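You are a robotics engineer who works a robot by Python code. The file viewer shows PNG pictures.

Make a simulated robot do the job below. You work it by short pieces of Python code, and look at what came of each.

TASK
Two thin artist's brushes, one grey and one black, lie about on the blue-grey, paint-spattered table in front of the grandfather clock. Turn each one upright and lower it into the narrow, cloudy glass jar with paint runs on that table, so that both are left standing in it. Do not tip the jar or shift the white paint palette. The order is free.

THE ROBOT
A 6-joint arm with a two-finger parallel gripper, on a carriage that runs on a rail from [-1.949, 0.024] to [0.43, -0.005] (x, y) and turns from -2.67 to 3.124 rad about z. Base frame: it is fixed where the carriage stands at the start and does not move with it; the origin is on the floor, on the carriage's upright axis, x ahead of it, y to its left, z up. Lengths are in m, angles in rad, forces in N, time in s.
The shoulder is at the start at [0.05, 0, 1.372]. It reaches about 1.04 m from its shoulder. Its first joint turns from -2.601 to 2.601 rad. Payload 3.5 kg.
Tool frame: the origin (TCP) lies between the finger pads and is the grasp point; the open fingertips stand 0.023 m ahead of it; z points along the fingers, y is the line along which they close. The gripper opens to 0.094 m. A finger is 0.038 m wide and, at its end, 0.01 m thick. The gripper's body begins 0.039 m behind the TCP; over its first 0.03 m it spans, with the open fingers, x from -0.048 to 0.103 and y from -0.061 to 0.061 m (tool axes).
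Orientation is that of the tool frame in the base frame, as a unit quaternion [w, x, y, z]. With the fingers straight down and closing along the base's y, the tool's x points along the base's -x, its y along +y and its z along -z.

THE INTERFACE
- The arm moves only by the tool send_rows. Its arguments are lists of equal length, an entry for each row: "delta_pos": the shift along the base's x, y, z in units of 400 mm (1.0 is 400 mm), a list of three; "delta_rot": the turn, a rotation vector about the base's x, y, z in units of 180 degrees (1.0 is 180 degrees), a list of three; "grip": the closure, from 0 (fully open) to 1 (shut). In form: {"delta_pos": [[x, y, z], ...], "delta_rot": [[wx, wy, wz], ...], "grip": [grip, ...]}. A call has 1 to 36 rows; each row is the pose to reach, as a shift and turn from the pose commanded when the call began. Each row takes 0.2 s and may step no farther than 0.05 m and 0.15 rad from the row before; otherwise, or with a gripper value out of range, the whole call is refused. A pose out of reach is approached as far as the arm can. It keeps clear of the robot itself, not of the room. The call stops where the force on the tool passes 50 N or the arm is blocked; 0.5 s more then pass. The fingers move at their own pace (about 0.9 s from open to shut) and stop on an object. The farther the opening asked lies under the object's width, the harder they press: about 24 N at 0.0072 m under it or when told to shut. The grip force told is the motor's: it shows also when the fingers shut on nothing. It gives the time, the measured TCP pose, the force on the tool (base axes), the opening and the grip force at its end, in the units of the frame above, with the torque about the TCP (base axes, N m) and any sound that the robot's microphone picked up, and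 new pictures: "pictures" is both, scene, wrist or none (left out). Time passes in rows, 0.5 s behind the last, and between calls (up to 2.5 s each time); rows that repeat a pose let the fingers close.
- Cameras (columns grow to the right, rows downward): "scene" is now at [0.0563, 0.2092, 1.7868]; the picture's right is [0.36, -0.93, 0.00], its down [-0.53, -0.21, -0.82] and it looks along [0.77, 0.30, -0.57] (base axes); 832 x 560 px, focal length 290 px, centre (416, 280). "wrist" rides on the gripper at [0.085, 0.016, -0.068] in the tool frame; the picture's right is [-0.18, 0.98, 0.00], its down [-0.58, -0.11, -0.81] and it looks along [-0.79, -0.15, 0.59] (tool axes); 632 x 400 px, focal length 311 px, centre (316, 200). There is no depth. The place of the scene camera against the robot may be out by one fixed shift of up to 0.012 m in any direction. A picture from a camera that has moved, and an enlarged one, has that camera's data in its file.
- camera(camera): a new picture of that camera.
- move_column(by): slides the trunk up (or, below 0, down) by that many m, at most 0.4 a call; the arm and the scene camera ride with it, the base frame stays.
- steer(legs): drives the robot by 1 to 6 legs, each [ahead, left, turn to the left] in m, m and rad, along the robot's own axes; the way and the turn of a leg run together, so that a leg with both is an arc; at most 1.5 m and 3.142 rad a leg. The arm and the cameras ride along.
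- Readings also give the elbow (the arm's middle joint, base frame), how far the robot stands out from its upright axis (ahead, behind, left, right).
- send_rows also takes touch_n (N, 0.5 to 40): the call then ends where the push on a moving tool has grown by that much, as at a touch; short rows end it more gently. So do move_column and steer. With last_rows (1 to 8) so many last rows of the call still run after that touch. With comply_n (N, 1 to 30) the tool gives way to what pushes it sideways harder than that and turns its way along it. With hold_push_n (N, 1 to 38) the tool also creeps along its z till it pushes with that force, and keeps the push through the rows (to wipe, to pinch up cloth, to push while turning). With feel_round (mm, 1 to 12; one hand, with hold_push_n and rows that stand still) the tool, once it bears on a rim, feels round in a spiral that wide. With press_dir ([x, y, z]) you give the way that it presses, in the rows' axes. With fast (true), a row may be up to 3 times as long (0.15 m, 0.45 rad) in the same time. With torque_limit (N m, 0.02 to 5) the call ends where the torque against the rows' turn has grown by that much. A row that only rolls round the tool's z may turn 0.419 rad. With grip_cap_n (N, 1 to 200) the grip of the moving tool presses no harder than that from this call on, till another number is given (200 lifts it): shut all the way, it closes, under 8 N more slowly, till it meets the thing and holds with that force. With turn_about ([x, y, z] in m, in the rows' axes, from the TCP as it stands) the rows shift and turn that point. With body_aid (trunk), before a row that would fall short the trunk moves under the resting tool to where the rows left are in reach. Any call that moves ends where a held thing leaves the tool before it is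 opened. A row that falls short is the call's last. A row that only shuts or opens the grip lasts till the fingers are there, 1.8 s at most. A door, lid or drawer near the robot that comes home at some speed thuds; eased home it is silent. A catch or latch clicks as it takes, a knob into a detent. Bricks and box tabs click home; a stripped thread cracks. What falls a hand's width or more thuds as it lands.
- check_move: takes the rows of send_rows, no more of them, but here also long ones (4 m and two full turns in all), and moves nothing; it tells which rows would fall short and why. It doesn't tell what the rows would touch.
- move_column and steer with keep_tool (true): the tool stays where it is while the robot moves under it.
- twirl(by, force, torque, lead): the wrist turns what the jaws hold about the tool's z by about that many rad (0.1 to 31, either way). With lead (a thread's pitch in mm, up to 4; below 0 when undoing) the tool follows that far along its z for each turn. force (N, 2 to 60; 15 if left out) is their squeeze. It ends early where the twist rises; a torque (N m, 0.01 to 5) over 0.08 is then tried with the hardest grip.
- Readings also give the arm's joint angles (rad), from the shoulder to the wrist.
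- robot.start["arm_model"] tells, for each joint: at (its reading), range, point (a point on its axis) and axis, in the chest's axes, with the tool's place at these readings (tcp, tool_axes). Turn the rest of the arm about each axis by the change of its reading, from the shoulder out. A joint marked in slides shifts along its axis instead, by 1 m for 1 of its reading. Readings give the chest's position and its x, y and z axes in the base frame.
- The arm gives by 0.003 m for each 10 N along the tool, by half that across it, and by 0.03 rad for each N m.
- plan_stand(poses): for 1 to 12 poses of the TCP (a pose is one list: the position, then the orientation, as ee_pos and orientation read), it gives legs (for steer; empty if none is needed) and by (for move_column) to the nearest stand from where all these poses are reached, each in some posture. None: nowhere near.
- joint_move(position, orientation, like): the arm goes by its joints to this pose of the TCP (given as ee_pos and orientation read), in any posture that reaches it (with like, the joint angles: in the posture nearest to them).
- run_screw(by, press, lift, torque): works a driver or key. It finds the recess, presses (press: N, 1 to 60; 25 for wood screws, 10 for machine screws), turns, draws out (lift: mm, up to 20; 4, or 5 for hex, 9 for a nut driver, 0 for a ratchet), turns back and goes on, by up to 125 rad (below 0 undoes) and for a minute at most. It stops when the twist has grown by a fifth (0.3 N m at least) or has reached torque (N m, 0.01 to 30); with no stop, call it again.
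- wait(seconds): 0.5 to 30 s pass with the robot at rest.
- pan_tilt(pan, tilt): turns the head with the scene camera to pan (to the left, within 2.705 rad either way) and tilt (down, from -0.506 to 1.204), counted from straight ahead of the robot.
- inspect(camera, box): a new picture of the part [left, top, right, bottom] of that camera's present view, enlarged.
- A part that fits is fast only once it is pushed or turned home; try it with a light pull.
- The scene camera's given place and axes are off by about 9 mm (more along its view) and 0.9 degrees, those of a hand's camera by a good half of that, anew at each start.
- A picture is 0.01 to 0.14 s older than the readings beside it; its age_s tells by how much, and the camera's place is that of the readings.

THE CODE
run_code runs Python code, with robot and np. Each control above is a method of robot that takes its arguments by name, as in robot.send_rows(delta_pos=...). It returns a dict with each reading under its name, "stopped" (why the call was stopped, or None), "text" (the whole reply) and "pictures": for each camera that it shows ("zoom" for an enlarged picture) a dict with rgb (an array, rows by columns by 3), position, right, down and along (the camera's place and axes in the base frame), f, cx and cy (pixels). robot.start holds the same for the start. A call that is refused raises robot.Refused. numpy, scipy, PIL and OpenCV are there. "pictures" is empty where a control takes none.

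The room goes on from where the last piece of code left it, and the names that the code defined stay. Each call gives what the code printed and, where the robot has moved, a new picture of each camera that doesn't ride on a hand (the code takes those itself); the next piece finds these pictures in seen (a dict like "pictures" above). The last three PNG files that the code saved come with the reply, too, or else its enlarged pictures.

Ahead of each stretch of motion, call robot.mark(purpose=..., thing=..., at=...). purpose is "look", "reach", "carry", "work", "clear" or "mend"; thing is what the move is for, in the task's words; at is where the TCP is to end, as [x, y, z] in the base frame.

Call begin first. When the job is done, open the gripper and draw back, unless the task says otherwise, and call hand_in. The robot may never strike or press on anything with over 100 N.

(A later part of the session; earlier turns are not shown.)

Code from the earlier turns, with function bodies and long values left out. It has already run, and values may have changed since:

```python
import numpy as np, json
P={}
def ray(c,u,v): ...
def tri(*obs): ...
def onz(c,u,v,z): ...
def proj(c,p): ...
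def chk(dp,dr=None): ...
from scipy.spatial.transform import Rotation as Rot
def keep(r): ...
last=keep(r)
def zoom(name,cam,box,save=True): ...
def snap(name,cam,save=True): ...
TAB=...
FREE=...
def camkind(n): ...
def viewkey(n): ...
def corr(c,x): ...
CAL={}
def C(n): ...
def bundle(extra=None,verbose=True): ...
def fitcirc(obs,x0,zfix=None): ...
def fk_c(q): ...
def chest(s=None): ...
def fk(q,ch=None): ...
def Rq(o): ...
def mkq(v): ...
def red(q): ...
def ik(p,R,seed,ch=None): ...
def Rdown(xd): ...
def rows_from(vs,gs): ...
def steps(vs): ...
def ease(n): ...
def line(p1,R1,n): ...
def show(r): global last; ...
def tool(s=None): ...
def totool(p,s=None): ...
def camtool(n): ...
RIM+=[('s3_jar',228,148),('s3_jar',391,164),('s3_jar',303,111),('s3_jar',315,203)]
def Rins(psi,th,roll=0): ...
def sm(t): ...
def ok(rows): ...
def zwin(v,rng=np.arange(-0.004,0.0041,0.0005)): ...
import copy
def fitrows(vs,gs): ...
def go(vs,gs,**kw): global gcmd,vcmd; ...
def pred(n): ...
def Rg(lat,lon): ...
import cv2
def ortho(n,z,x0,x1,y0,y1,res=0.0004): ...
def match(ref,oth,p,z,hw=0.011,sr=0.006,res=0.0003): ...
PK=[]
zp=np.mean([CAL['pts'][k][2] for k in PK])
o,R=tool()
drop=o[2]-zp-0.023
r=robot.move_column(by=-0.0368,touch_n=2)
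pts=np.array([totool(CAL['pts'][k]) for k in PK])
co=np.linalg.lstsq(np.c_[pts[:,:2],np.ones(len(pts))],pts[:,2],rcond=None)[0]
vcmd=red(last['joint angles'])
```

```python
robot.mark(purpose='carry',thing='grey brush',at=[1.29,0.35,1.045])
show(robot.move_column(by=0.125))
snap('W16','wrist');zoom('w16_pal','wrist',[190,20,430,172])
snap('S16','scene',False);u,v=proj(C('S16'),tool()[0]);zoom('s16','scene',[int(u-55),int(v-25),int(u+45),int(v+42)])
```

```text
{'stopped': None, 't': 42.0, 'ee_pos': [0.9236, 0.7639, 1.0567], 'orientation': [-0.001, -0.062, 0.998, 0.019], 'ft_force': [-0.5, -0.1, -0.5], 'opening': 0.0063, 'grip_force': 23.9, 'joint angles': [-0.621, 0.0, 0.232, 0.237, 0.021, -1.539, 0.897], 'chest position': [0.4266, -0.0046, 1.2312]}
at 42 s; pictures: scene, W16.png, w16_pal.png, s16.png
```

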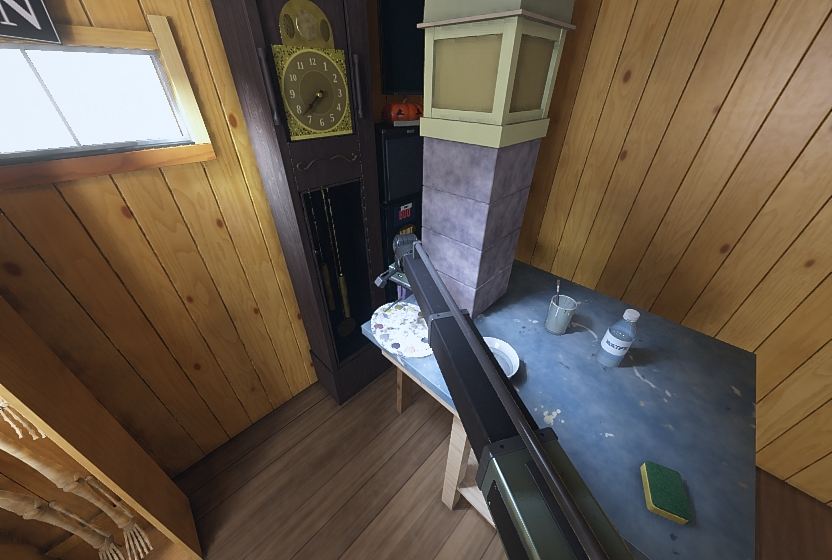

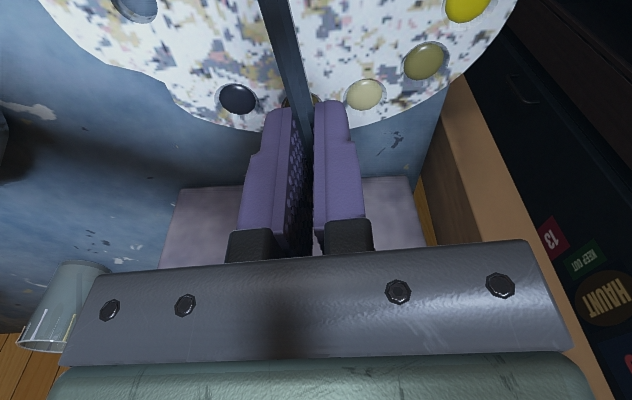

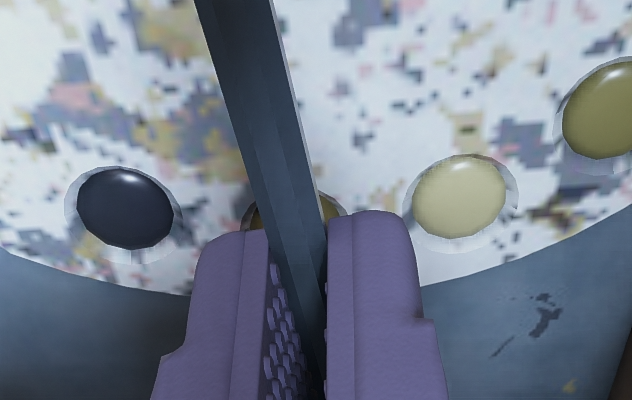

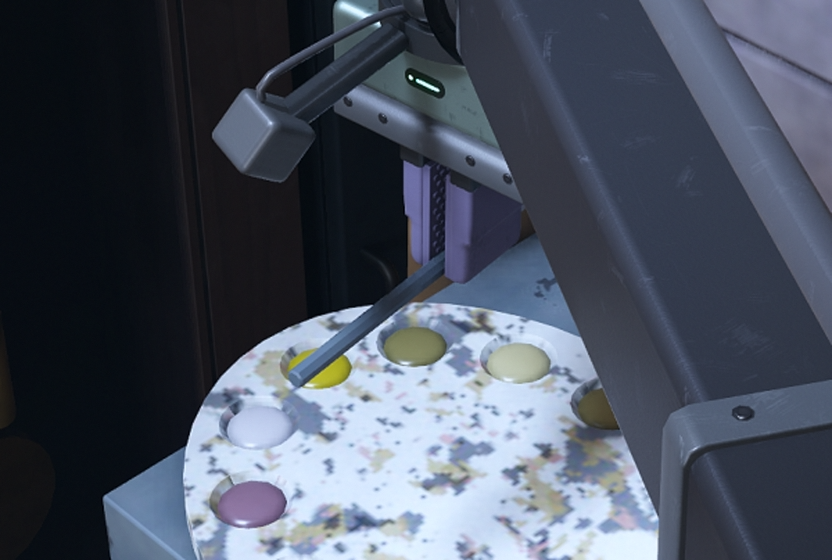

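```python
bf=tri((C('s11_jar'),352,420),(C('s10_jar'),412,415),(C('W10'),324,55));bt=tri((C('s11_jar'),368,70),(C('s10_jar'),359,113));print(bf,bt,np.linalg.norm(bf[0]-bt[0]))
bf,bt=bf[0],bt[0]
JX,_=fitcirc(RIM,[1.3,.37,1.02,.04]);J=JX[:3];print(JX)
o_,d_=ray(camtool('s16'),297,379);eg=o_+d_*(-o_[1]/d_[1]);print('end in tool',eg)
eg=np.array([0.104,0,0.021]);tg=np.array([-0.076,0,0.019])
psi=np.radians(9);th=np.radians(13);h=np.array([np.cos(psi),np.sin(psi),0]);l=np.array([-h[1],h[0],0])
R3=Rins(psi,th,np.pi)
T3=J-0.004*h-0.016*l;T3[2]=1.045
print('foot',T3+R3@eg,'tip',T3+R3@tg)
def segd(a,b,c,d):
    A=a+np.linspace(0,1,60)[:,None]*(b-a);B=c+np.linspace(0,1,60)[:,None]*(d-c);return np.linalg.norm(A[:,None]-B[None],axis=-1).min()
print('to black',segd(T3+R3@eg,T3+R3@tg,bf,bt),'foot gap',np.linalg.norm((T3+R3@eg-bf)[:2]))
p0,R0=fk(mkq(vcmd));w0=p0-0.172*R0[:,2];w1=T3-0.172*R3[:,2];w1[2]=w0[2];wc=np.array([0.93,0.47,w0[2]])
rv=Rot.from_matrix(R3@R0.T).as_rotvec();n=24;t=np.arange(1,n+1)/n;vs=[];v=vcmd
sp=0.2*t+0.8*sm(t);sr=sm((t-0.12)/0.88)
for a,b in zip(sp,sr):
    w_=(1-a)**2*w0+2*a*(1-a)*wc+a*a*w1;R=Rot.from_rotvec(rv*b).as_matrix()@R0
    v,_=ik(w_+0.172*R[:,2],R,v);vs.append(v)
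print(steps(vs),vs[-1])
body=np.array([eg,tg,[0.116,0.018,-0.075],[0.095,0.018,-0.055]]+[[sx*0.03,sy*0.065,z] for sx in(-1,1) for sy in(-1,1) for z in(-0.039,-0.172)]+[[0,0,0.023]])
for v in vs:
    p,R=fk(mkq(v));B=p+body@R.T
    dt=np.hypot(np.maximum(1.108-B[:,0],0),np.maximum(0.60-B[:,1],0)).min();db=np.hypot(B[:,0]-1.262,B[:,1]-0.185).min()-0.035
    print(p,B[0],'pillar %.3f bottle %.3f black %.3f'%(dt,db,segd(B[0],B[1],bf,bt)))
_=fitrows(vs,[1.0]*n)
```

```text
(array([1.2918, 0.3603, 0.9121]), [0.0007, 0.0011, 0.0014]) (array([1.3315, 0.4144, 1.0701]), [0.0004, 0.0004]) 0.1716790638194875
[1.295  0.3654 1.0189 0.041 ]
end in tool [0.102 0.    0.02 ]
foot [1.2906 0.3485 0.9389] tip [1.3287 0.3546 1.1148]
to black 0.020784453086436044 foot gap 0.011857185662019588
(np.float64(0.0358789853642736), 0.09514223060644994) [-0.0375  0.3242 -0.8782 -0.36    0.9105]
[0.9254 0.7559 1.0593] [0.8222 0.7438 1.038 ] pillar 0.107 bottle 0.551 black 0.484
[0.9257 0.7446 1.0593] [0.8225 0.7324 1.038 ] pillar 0.107 bottle 0.541 black 0.475
[0.9265 0.7295 1.0593] [0.8233 0.7173 1.038 ] pillar 0.106 bottle 0.527 black 0.464
[0.9296 0.7114 1.0593] [0.8266 0.6992 1.0369] pillar 0.103 bottle 0.511 black 0.449
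[0.9362 0.6909 1.0595] [0.8339 0.6788 1.0342] pillar 0.096 bottle 0.492 black 0.430
[0.9462 0.6686 1.0599] [0.845  0.6567 1.0304] pillar 0.085 bottle 0.471 black 0.407
[0.9595 0.6449 1.0609] [0.86   0.6332 1.026 ] pillar 0.071 bottle 0.445 black 0.381
[0.9758 0.6204 1.0628] [0.8788 0.6089 1.0214] pillar 0.055 bottle 0.417 black 0.353
[0.9949 0.5954 1.0658] [0.9012 0.5843 1.0173] pillar 0.035 bottle 0.387 black 0.322
[1.0165 0.5704 1.0702] [0.927  0.5598 1.0141] pillar 0.024 bottle 0.356 black 0.290
[1.04   0.5457 1.0761] [0.9558 0.5357 1.0123] pillar 0.044 bottle 0.324 black 0.259
[1.0649 0.5216 1.0835] [0.9869 0.5123 1.0123] pillar 0.049 bottle 0.292 black 0.228
[1.0908 0.4984 1.0925] [1.0198 0.49   1.0141] pillar 0.046 bottle 0.260 black 0.200
[1.117  0.4764 1.1027] [1.0537 0.4688 1.0179] pillar 0.061 bottle 0.230 black 0.176
[1.143  0.4556 1.1141] [1.0879 0.449  1.0236] pillar 0.082 bottle 0.200 black 0.159
[1.1682 0.4364 1.126 ] [1.1216 0.4308 1.0309] pillar 0.102 bottle 0.173 black 0.147
[1.1922 0.4188 1.1383] [1.1539 0.4142 1.0394] pillar 0.120 bottle 0.148 black 0.135
[1.2144 0.4029 1.1503] [1.1842 0.3992 1.0486] pillar 0.137 bottle 0.126 black 0.122
[1.2346 0.3888 1.1616] [1.2119 0.386  1.058 ] pillar 0.151 bottle 0.107 black 0.108
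[1.2524 0.3767 1.1718] [1.2363 0.3747 1.0669] pillar 0.163 bottle 0.091 black 0.096
[1.2674 0.3666 1.1803] [1.2568 0.3652 1.0748] pillar 0.174 bottle 0.078 black 0.085
[1.2795 0.3585 1.1869] [1.2731 0.3576 1.081 ] pillar 0.182 bottle 0.069 black 0.079
[1.2883 0.3526 1.191 ] [1.2845 0.352  1.085 ] pillar 0.188 bottle 0.062 black 0.078
[1.2935 0.349  1.1925] [1.2906 0.3485 1.0864] pillar 0.192 bottle 0.058 black 0.078
  band -0.001 [-1.  -0.5  0. ]
at 42 s; pictures: scene
```

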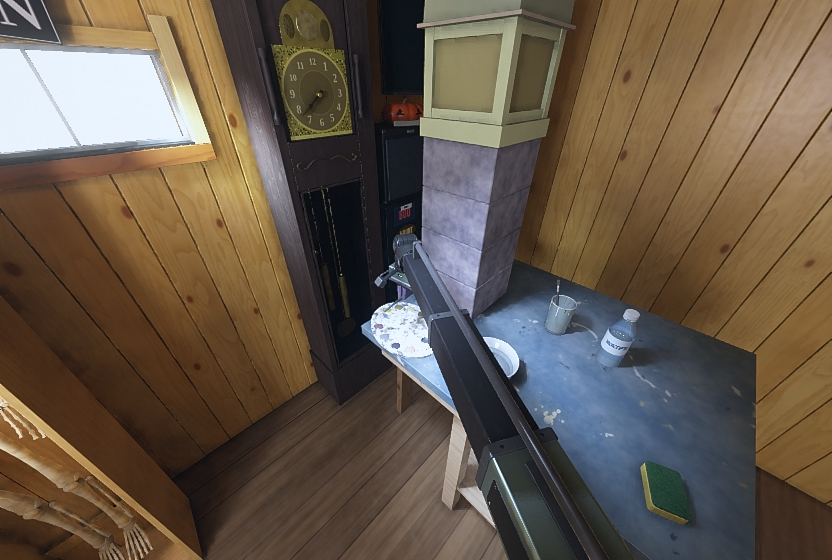

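```python
wc=np.array([0.88,0.44,w0[2]]);vs=[];v=vcmd
for a,b in zip(sp,sr):
    w_=(1-a)**2*w0+2*a*(1-a)*wc+a*a*w1;R=Rot.from_rotvec(rv*b).as_matrix()@R0
    v,_=ik(w_+0.172*R[:,2],R,v);vs.append(v)
dmin=min(np.hypot(np.maximum(1.108-B[:,0],0),np.maximum(0.60-B[:,1],0)).min() for B in [fk(mkq(v))[0]+body@fk(mkq(v))[1].T for v in vs]);print(steps(vs),dmin)
assert dmin>0.045
def fitrows(vs,gs):
    base=rows_from(vs,gs);n=len(vs);best=None
    z0=fk(mkq(vcmd))[1][:2,2];prog=np.array([np.linalg.norm(fk(mkq(v))[1][:2,2]-z0) for v in vs])
    for slope in (0,-0.001,0.001,-0.002,0.002,-0.003):
        good=[]
        for dz in np.arange(-0.004,0.00401,0.0005):
            r=copy.deepcopy(base)
            for i in range(n): r['delta_pos'][i][2]+=float(dz+slope*prog[i])/0.4
            if ok(r): good.append(dz)
        if good and (best is None or len(good)>len(best[1])): best=(slope,good)
        if best and len(best[1])>=6: break
    assert best,'no band'
    slope,good=best;dz=float(np.mean(good));print('  band',slope,np.round(np.array(good)*1000,1))
    for i in range(n): base['delta_pos'][i][2]+=float(dz+slope*prog[i])/0.4
    assert ok(base)
    return base
T3[2]=1.047
robot.mark(purpose='carry',thing='grey brush',at=[float(a) for a in T3])
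go(vs,[1.0]*n)
snap('W17','wrist')
snap('S17','scene',False);u,v=proj(C('S17'),J+[0,0,0.07]);zoom('s17','scene',[int(u-90),int(v-60),int(u+90),int(v+61)])
o,R=tool();print('foot',o+R@eg)
```

```text
(np.float64(0.03614588693014657), 0.09514223060638764) 0.05059708202971415
  band -0.002 [-1.  -0.5  0.   0.5  1. ]
{'stopped': None, 't': 44.1, 'ee_pos': [0.9667, 0.5906, 1.0645], 'orientation': [0.12, -0.065, 0.99, 0.025], 'ft_force': [0.6, -1.3, 0.7], 'opening': 0.0063, 'grip_force': 24.2, 'joint angles': [-0.494, 0.0, 0.159, 0.164, -0.145, -1.37, 0.777], 'chest position': [0.4267, -0.005, 1.2315]}
  > out of reach, approached as far as the arm can: row 9 (row 9: the arm can't take that pose from this posture; short by 0.011 m and 0.017 rad)
  > joints allow a turn about the tool's z of: [2.094, -3.665]
  joint err [-0.4565 -0.0012  0.7332 -1.01   -0.1335]  fk err [ 0.0018  0.0002 -0.0002]
foot [0.8715 0.5792 1.0191]
at 44 s; pictures: scene, W17.png, s17.png
```

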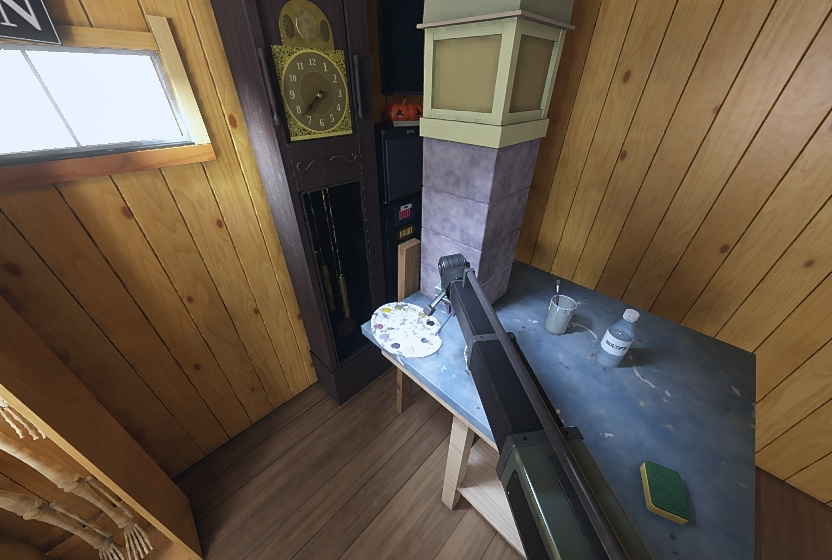

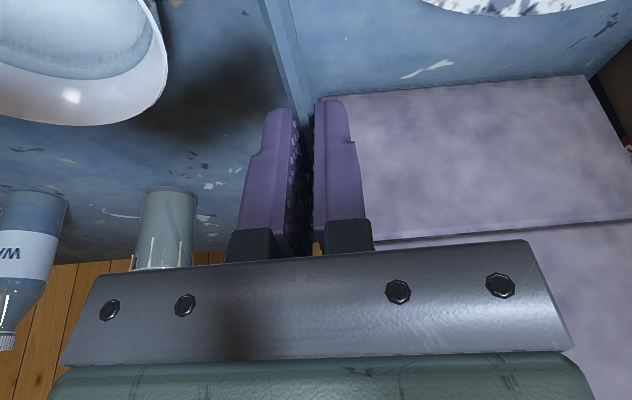

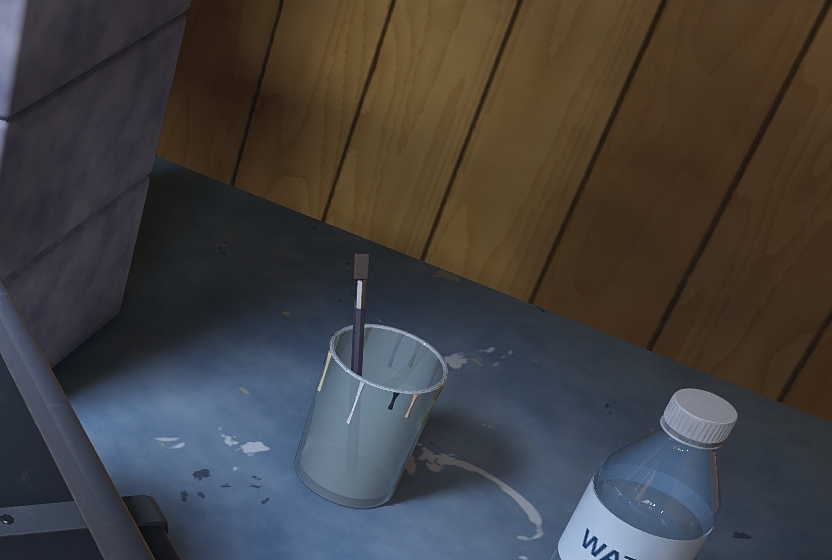

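```python
p0,R0=fk(mkq(vcmd));w0=p0-0.172*R0[:,2];w1[2]=w0[2];wc=np.array([0.955,0.42,w0[2]])
rv=Rot.from_matrix(R3@R0.T).as_rotvec();n=22;t=np.arange(1,n+1)/n;vs=[];v=vcmd
for a,b in zip(0.4*t+0.6*sm(t),0.15*t+0.85*sm(t)):
    w_=(1-a)**2*w0+2*a*(1-a)*wc+a*a*w1;R=Rot.from_rotvec(rv*b).as_matrix()@R0
    v,_=ik(w_+0.172*R[:,2],R,v);vs.append(v)
dmin=min(np.hypot(np.maximum(1.108-B[:,0],0),np.maximum(0.60-B[:,1],0)).min() for B in [fk(mkq(v))[0]+body@fk(mkq(v))[1].T for v in vs]);print(steps(vs),dmin)
def windows(vs,gs):
    base=rows_from(vs,gs);out=[];c=0.0
    for k in range(len(vs)):
        def okk(dz):
            r={a:copy.deepcopy(b[:k+1]) for a,b in base.items()};r['delta_pos'][k][2]+=float(dz)/0.4;return ok(r)
        if not okk(c): c=next(c+d for d in (.001,-.001,.002,-.002,.003,-.003) if okk(c+d))
        e=[]
        for sg in (-1,1):
            lo,hi=0,0.006
            for _ in range(5):
                m=(lo+hi)/2
                if okk(c+sg*m): lo=m
                else: hi=m
            e.append(c+sg*(lo+hi)/2)
        c=float(np.mean(e));base['delta_pos'][k][2]+=c/0.4;out.append((e[0],c,e[1]))
    return np.array(out)
Wn=windows(vs,[1.0]*n);print(np.round(Wn*1000,1))
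```

```text
(np.float64(0.02651612485833367), 0.07104920642752849) 0.05195986143025535
[[-3.7 -1.   1.6]
 [-4.1 -1.6  0.9]
 [-3.9 -1.3  1.3]
 [-4.2 -1.6  1. ]
 [-3.6 -0.9  1.7]
 [-3.7 -1.   1.6]
 [-3.9 -1.2  1.5]
 [-4.5 -1.8  0.9]
 [-3.9 -1.1  1.7]
 [-4.4 -1.6  1.2]
 [-4.5 -1.6  1.3]
 [-4.9 -1.9  1.1]
 [-5.7 -2.6  0.5]
 [-6.8 -3.7 -0.7]
 [-6.5 -3.4 -0.3]
 [-7.6 -4.5 -1.4]
 [-7.2 -4.  -0.8]
 [-7.1 -3.8 -0.6]
 [-6.7 -3.5 -0.2]
 [-5.8 -2.5  0.8]
 [-6.6 -3.3  0. ]
 [-6.  -2.7  0.6]]
at 44 s; pictures: scene
```

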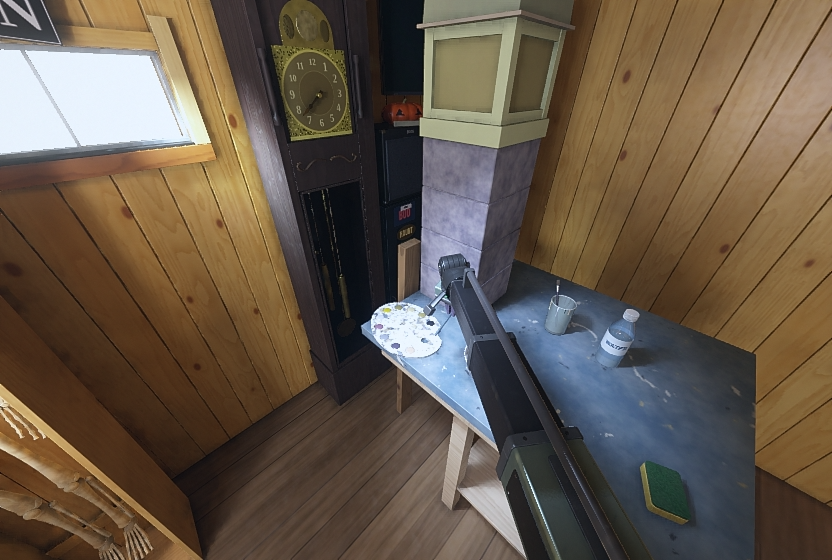

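```python
def region(vs,gs,dzs=np.arange(-0.004,0.00201,0.0005),sls=np.arange(-0.007,0.00301,0.001)):
    base=rows_from(vs,gs);n=len(vs)
    z0=fk(mkq(vcmd))[1][:2,2];prog=np.array([np.linalg.norm(fk(mkq(v))[1][:2,2]-z0) for v in vs]);G=[]
    for s in sls:
        ln=''
        for dz in dzs:
            r=copy.deepcopy(base)
            for i in range(n): r['delta_pos'][i][2]+=float(dz+s*prog[i])/0.4
            g=ok(r);ln+='#' if g else '.'
            if g:G.append((dz,s))
        print('%5.1f'%(s*1000),ln)
    dz,s=np.mean(G,0);print(dz,s)
    for i in range(n): base['delta_pos'][i][2]+=float(dz+s*prog[i])/0.4
    print(ok(base));return base
rows=region(vs,[1.0]*n)
```

```text
-7.0 .......####..
 -6.0 ......#####..
 -5.0 ....#######..
 -4.0 ...########..
 -3.0 ...#######...
 -2.0 ..######.....
 -1.0 ..#####......
  0.0 .#####.......
  1.0 .###.........
  2.0 .##..........
  3.0 .#...........
-0.0012735849056603778 -0.00288679245283019
True
at 44 s; pictures: scene
```

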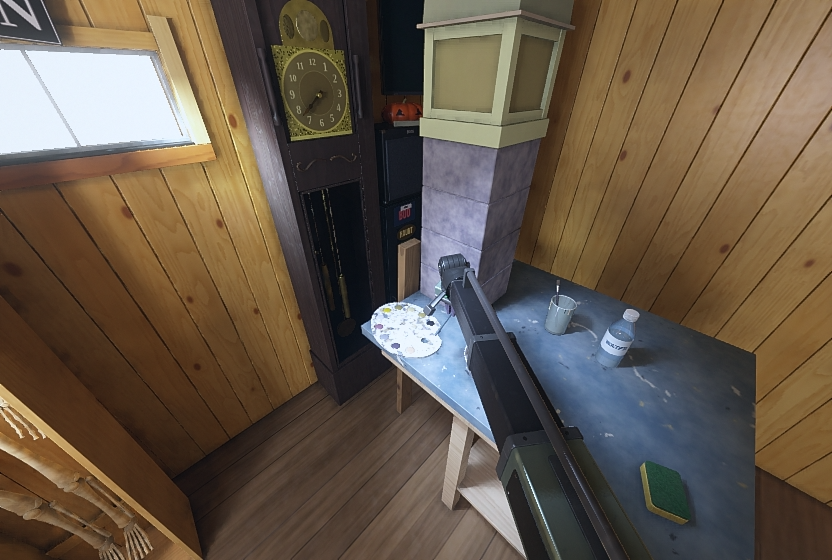

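```python
def shifted(vs,gs,dz,s):
    base=rows_from(vs,gs);z0=fk(mkq(vcmd))[1][:2,2]
    for i,v in enumerate(vs): base['delta_pos'][i][2]+=float(dz+s*np.linalg.norm(fk(mkq(v))[1][:2,2]-z0))/0.4
    return base
rows=shifted(vs,[1.0]*n,-0.0009,-0.0036);assert ok(rows)
robot.mark(purpose='carry',thing='grey brush',at=[float(a) for a in T3])
show(robot.send_rows(**rows));print(red(last['joint angles'])-vs[-1]);vcmd=red(last['joint angles'])
snap('W18','wrist')
snap('S18','scene',False);u,v=proj(C('S18'),J+[0,0,0.07]);zoom('s18','scene',[int(u-90),int(v-60),int(u+90),int(v+61)])
o,R=tool();print('foot',o+R@eg,proj(C('s18'),o+R@eg),R)
```

```text
{'stopped': None, 't': 49.1, 'ee_pos': [1.2956, 0.3487, 1.1937], 'orientation': [0.621, -0.061, 0.78, 0.05], 'ft_force': [-0.6, -0.5, -0.1], 'opening': 0.0063, 'grip_force': 23.9, 'joint angles': [-0.037, 0.0, 0.161, 0.166, -0.88, -0.36, 0.913], 'chest position': [0.4267, -0.0051, 1.2314]}
  > joints allow a turn about the tool's z of: [2.094, -3.84]
[ 0.001   0.0027 -0.0008  0.0005  0.0015]
foot [1.2928 0.3485 1.0876] [441.264  293.4758] [[-0.2215 -0.1572  0.9624]
 [-0.0331  0.9876  0.1537]
 [-0.9746  0.0022 -0.2239]]
at 49 s; pictures: scene, W18.png, s18.png
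```

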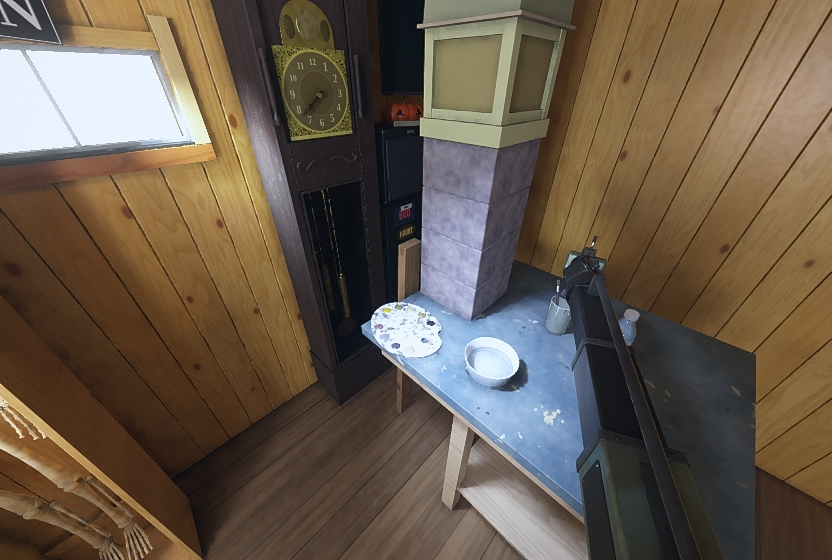

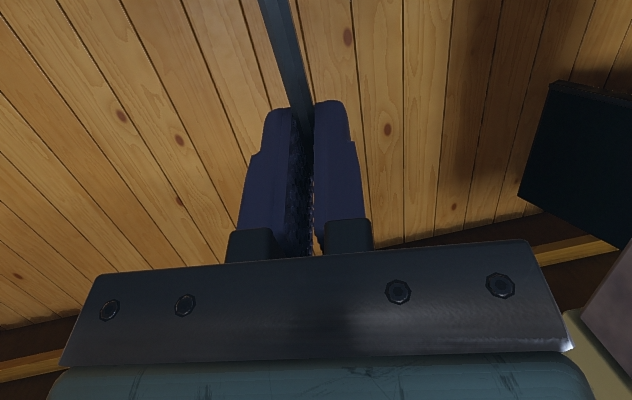

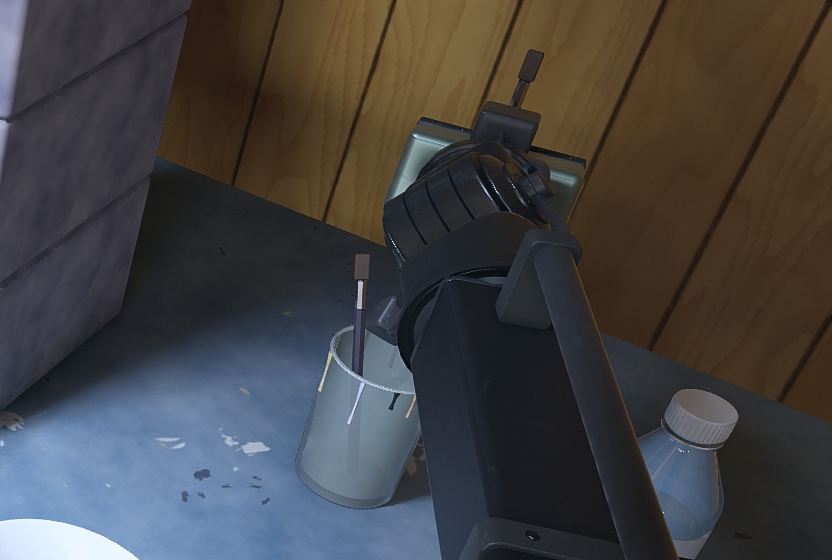

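```python
e=proj(C('s18'),o+R@tg)-[537,51];print('tip check px',e);assert np.linalg.norm(e)<8
show(robot.move_column(by=-0.1465))
snap('W19','wrist')
snap('S19','scene',False);u,v=proj(C('S19'),J+[0,0,0.0]);zoom('s19','scene',[int(u-75),int(v-50),int(u+75),int(v+51)])
o,R=tool();print('foot',o+R@eg,proj(C('s19'),o+R@eg))
```

```text
tip check px [ 3.0913 -4.9703]
{'stopped': None, 't': 51.3, 'ee_pos': [1.2955, 0.3492, 1.047], 'orientation': [0.621, -0.061, 0.78, 0.05], 'ft_force': [0.3, -0.6, 1.0], 'opening': 0.0063, 'grip_force': 24.4, 'joint angles': [-0.037, 0.0, 0.161, 0.166, -0.881, -0.361, 0.915], 'chest position': [0.427, -0.0053, 1.0853]}
foot [1.2927 0.349  0.9409] [400.8908 407.3182]
at 51 s; pictures: scene, W19.png, s19.png
```

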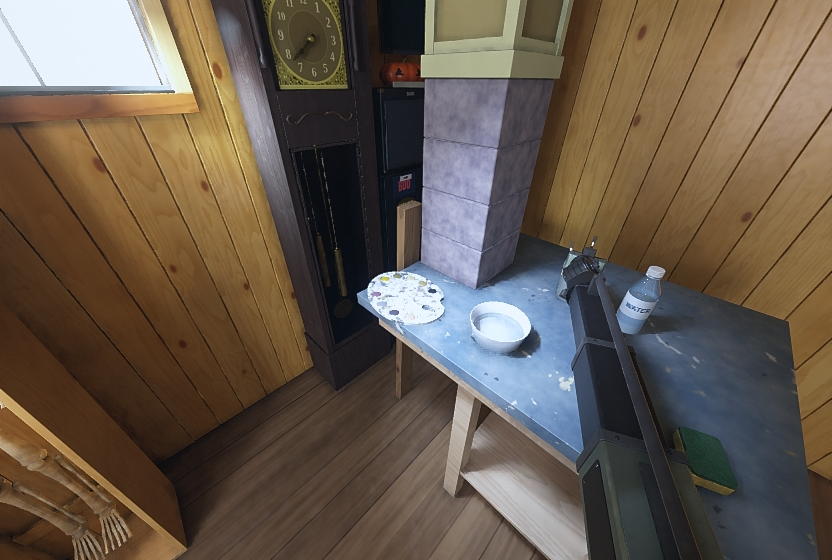

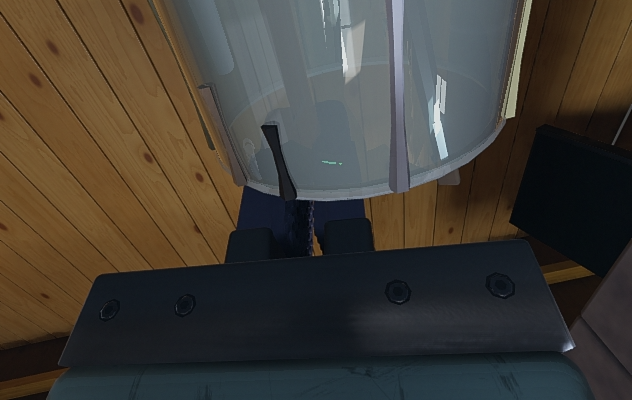

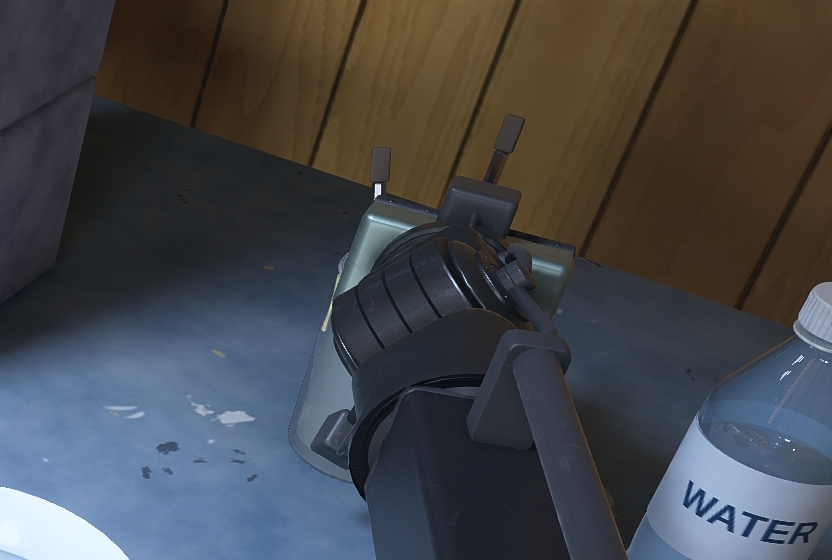

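```python
robot.mark(purpose='clear',thing='grey brush',at=[1.08,0.22,1.06])
go([vcmd],[0.77])
snap('W20','wrist');zoom('s20','scene',[int(u-75),int(v-50),int(u+75),int(v+51)])
```

```text
{'stopped': None, 't': 52.0, 'ee_pos': [1.2955, 0.3492, 1.047], 'orientation': [0.621, -0.061, 0.78, 0.05], 'ft_force': [0.8, -1.1, 0.9], 'opening': 0.0215, 'grip_force': 0.0, 'joint angles': [-0.037, 0.0, 0.161, 0.166, -0.881, -0.361, 0.915], 'chest position': [0.427, -0.0053, 1.0853]}
  > mean force: [-0.13, 0.21, -0.3]
  > joints allow a turn about the tool's z of: [2.094, -3.84]
  joint err [ 0.     0.    -0.001 -0.001  0.002]  fk err [-0.0012  0.0002  0.0003]
at 52 s; pictures: scene, W20.png, s20.png
```

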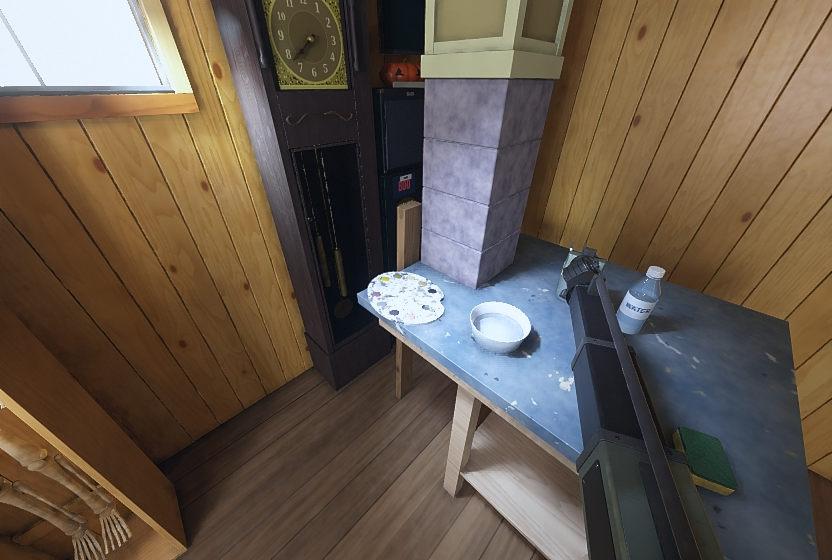

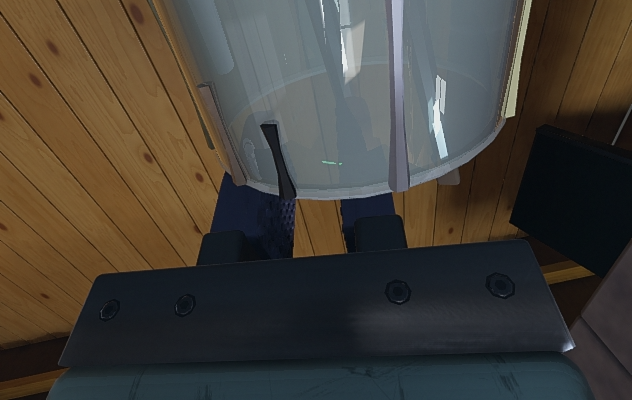

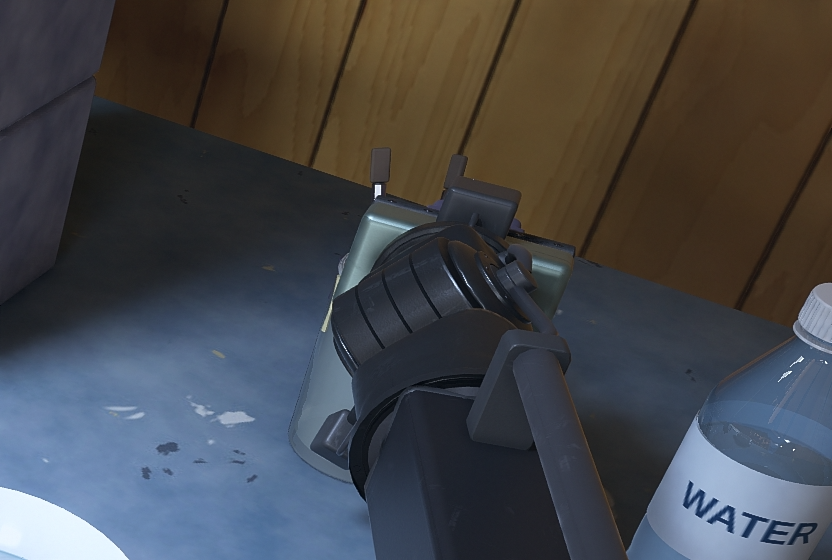

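```python
p0,R0=fk(mkq(vcmd));p1=np.array([1.07,0.265,1.06]);n=11;t=np.arange(1,n+1)/n;vs=[];v=vcmd
s_=0.15*t+0.85*sm(t)
for a,b in zip(s_,sm(t/0.45)):
    R=Rot.from_rotvec(-R0[:,1]*np.radians(5)*b).as_matrix()@R0
    v,_=ik(p0+(p1-p0)*a,R,v);vs.append(v)
gs=list(0.77*(1-sm((t-0.45)/0.5)))
print(steps(vs),vs[-1],fk(mkq(vs[-1]))[0]);assert fk(mkq(vs[-1]))[0][2]>1.055
rows=region(vs,gs,sls=[0.0],dzs=np.arange(-0.004,0.00401,0.0005))
robot.mark(purpose='clear',thing='grey brush',at=[1.07,0.265,1.061])
show(robot.send_rows(**rows));vcmd=red(last['joint angles'])
snap('S21','scene',False);zoom('s21','scene',[int(u-75),int(v-50),int(u+85),int(v+58)])
zoom('s21_pal','scene',[350,255,550,390])
for k in ('lilac','yrun','brun','cap'): print(k,proj(C('s21'),CAL['pts'][k]))
zoom('s21_p','scene',[355,262,455,329],False)
for k in PK:
    p_=onz(C('s11_pal'),*FREE[k][0][1:],zp);m=match('s11_pal','s21_p',p_,zp)
    if m: print(k,onz(C('s21_p'),*m[1:],zp)-p_)
```

```text
(np.float64(0.031236147191453643), 0.02608193366452512) [-0.0804  0.084  -1.1584 -0.3533  1.182 ] [1.07   0.265  1.0614]
  0.0 ....#########....
-9.637352644315594e-20 0.0
True
{'stopped': None, 't': 54.7, 'ee_pos': [1.0687, 0.2658, 1.0614], 'orientation': [0.654, -0.061, 0.752, 0.053], 'ft_force': [0.5, 0.0, 0.0], 'opening': 0.0928, 'grip_force': 0.0, 'joint angles': [-0.08, 0.0, 0.038, 0.044, -1.155, -0.351, 1.178], 'chest position': [0.427, -0.0053, 1.0856]}
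  > joints allow a turn about the tool's z of: [1.745, -4.189]
Traceback (most recent call last):
  File "code46", line 11, in <module>
    snap('S21','scene',False);zoom('s21','scene',[int(u-75),int(v-50),int(u+85),int(v+58)])
                                                            ~~~^^^^^^
TypeError: only length-1 arrays can be converted to Python scalars
at 55 s; pictures: scene
```

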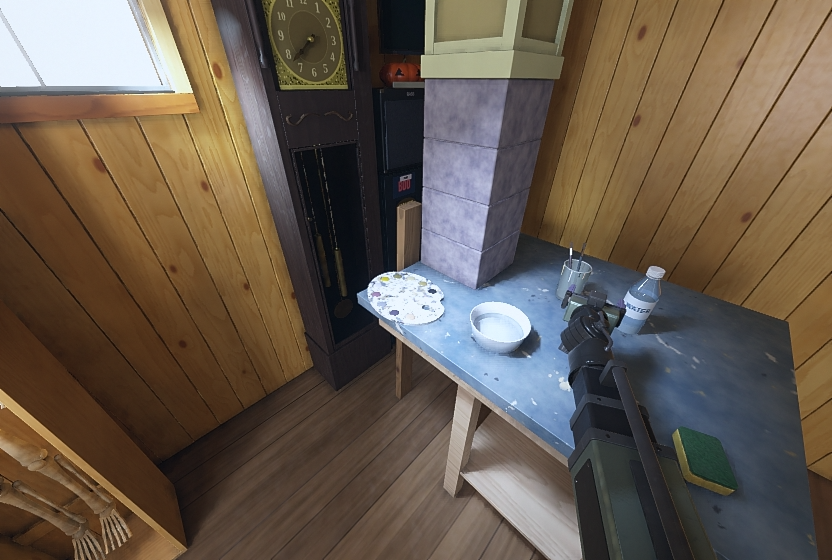

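```python
zoom('s21','scene',[520,232,680,340])
for k in ('lilac','yrun','brun','cap'): print(k,proj(C('s21'),CAL['pts'][k]))
zoom('s21_p','scene',[355,262,455,329])
for k in PK:
    p_=onz(C('s11_pal'),*FREE[k][0][1:],zp);m=match('s11_pal','s21_p',p_,zp)
    if m: print(k,onz(C('s21_p'),*m[1:],zp)-p_)
snap('W21','wrist')
```

```text
lilac [253.2234 256.4442]
yrun [215.693  222.0493]
brun [306.2079 235.3897]
cap [713.0669 193.648 ]
p0 [-0.0004  0.001   0.    ]
p2 [-0.0004  0.001   0.    ]
p3 [-0.0004  0.001   0.    ]
p4 [-0.0004  0.001   0.    ]
p5 [-0.0004  0.001   0.    ]
p6 [-0.0004  0.001   0.    ]
p7 [-0.0004  0.001   0.    ]
p8 [-0.0003  0.0009  0.    ]
at 55 s; pictures: s21.png, s21_p.png, W21.png
```

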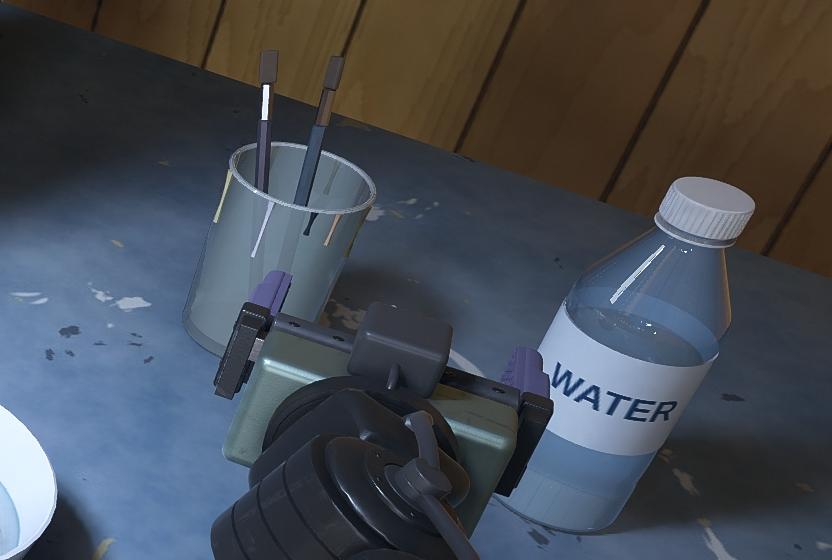

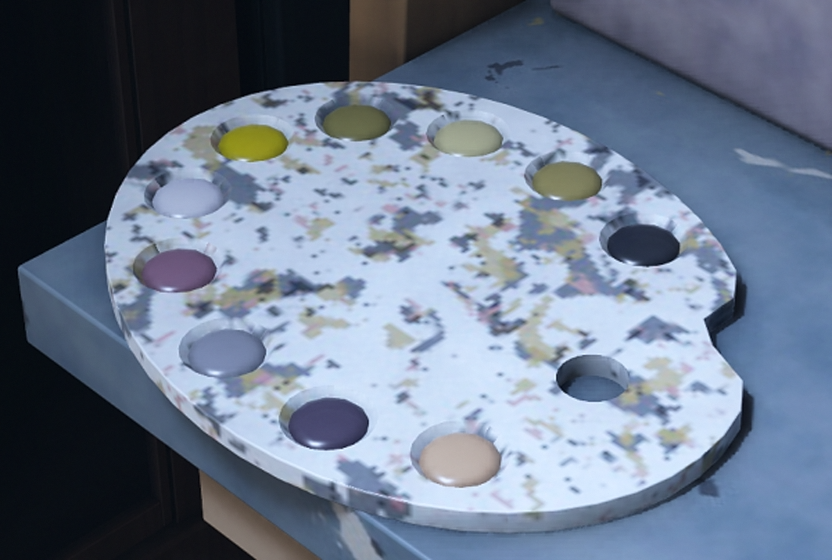

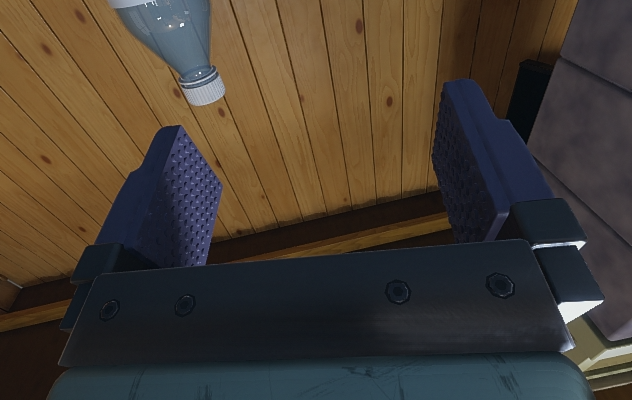

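Request:
hand_in()

```text
Handed in.
```

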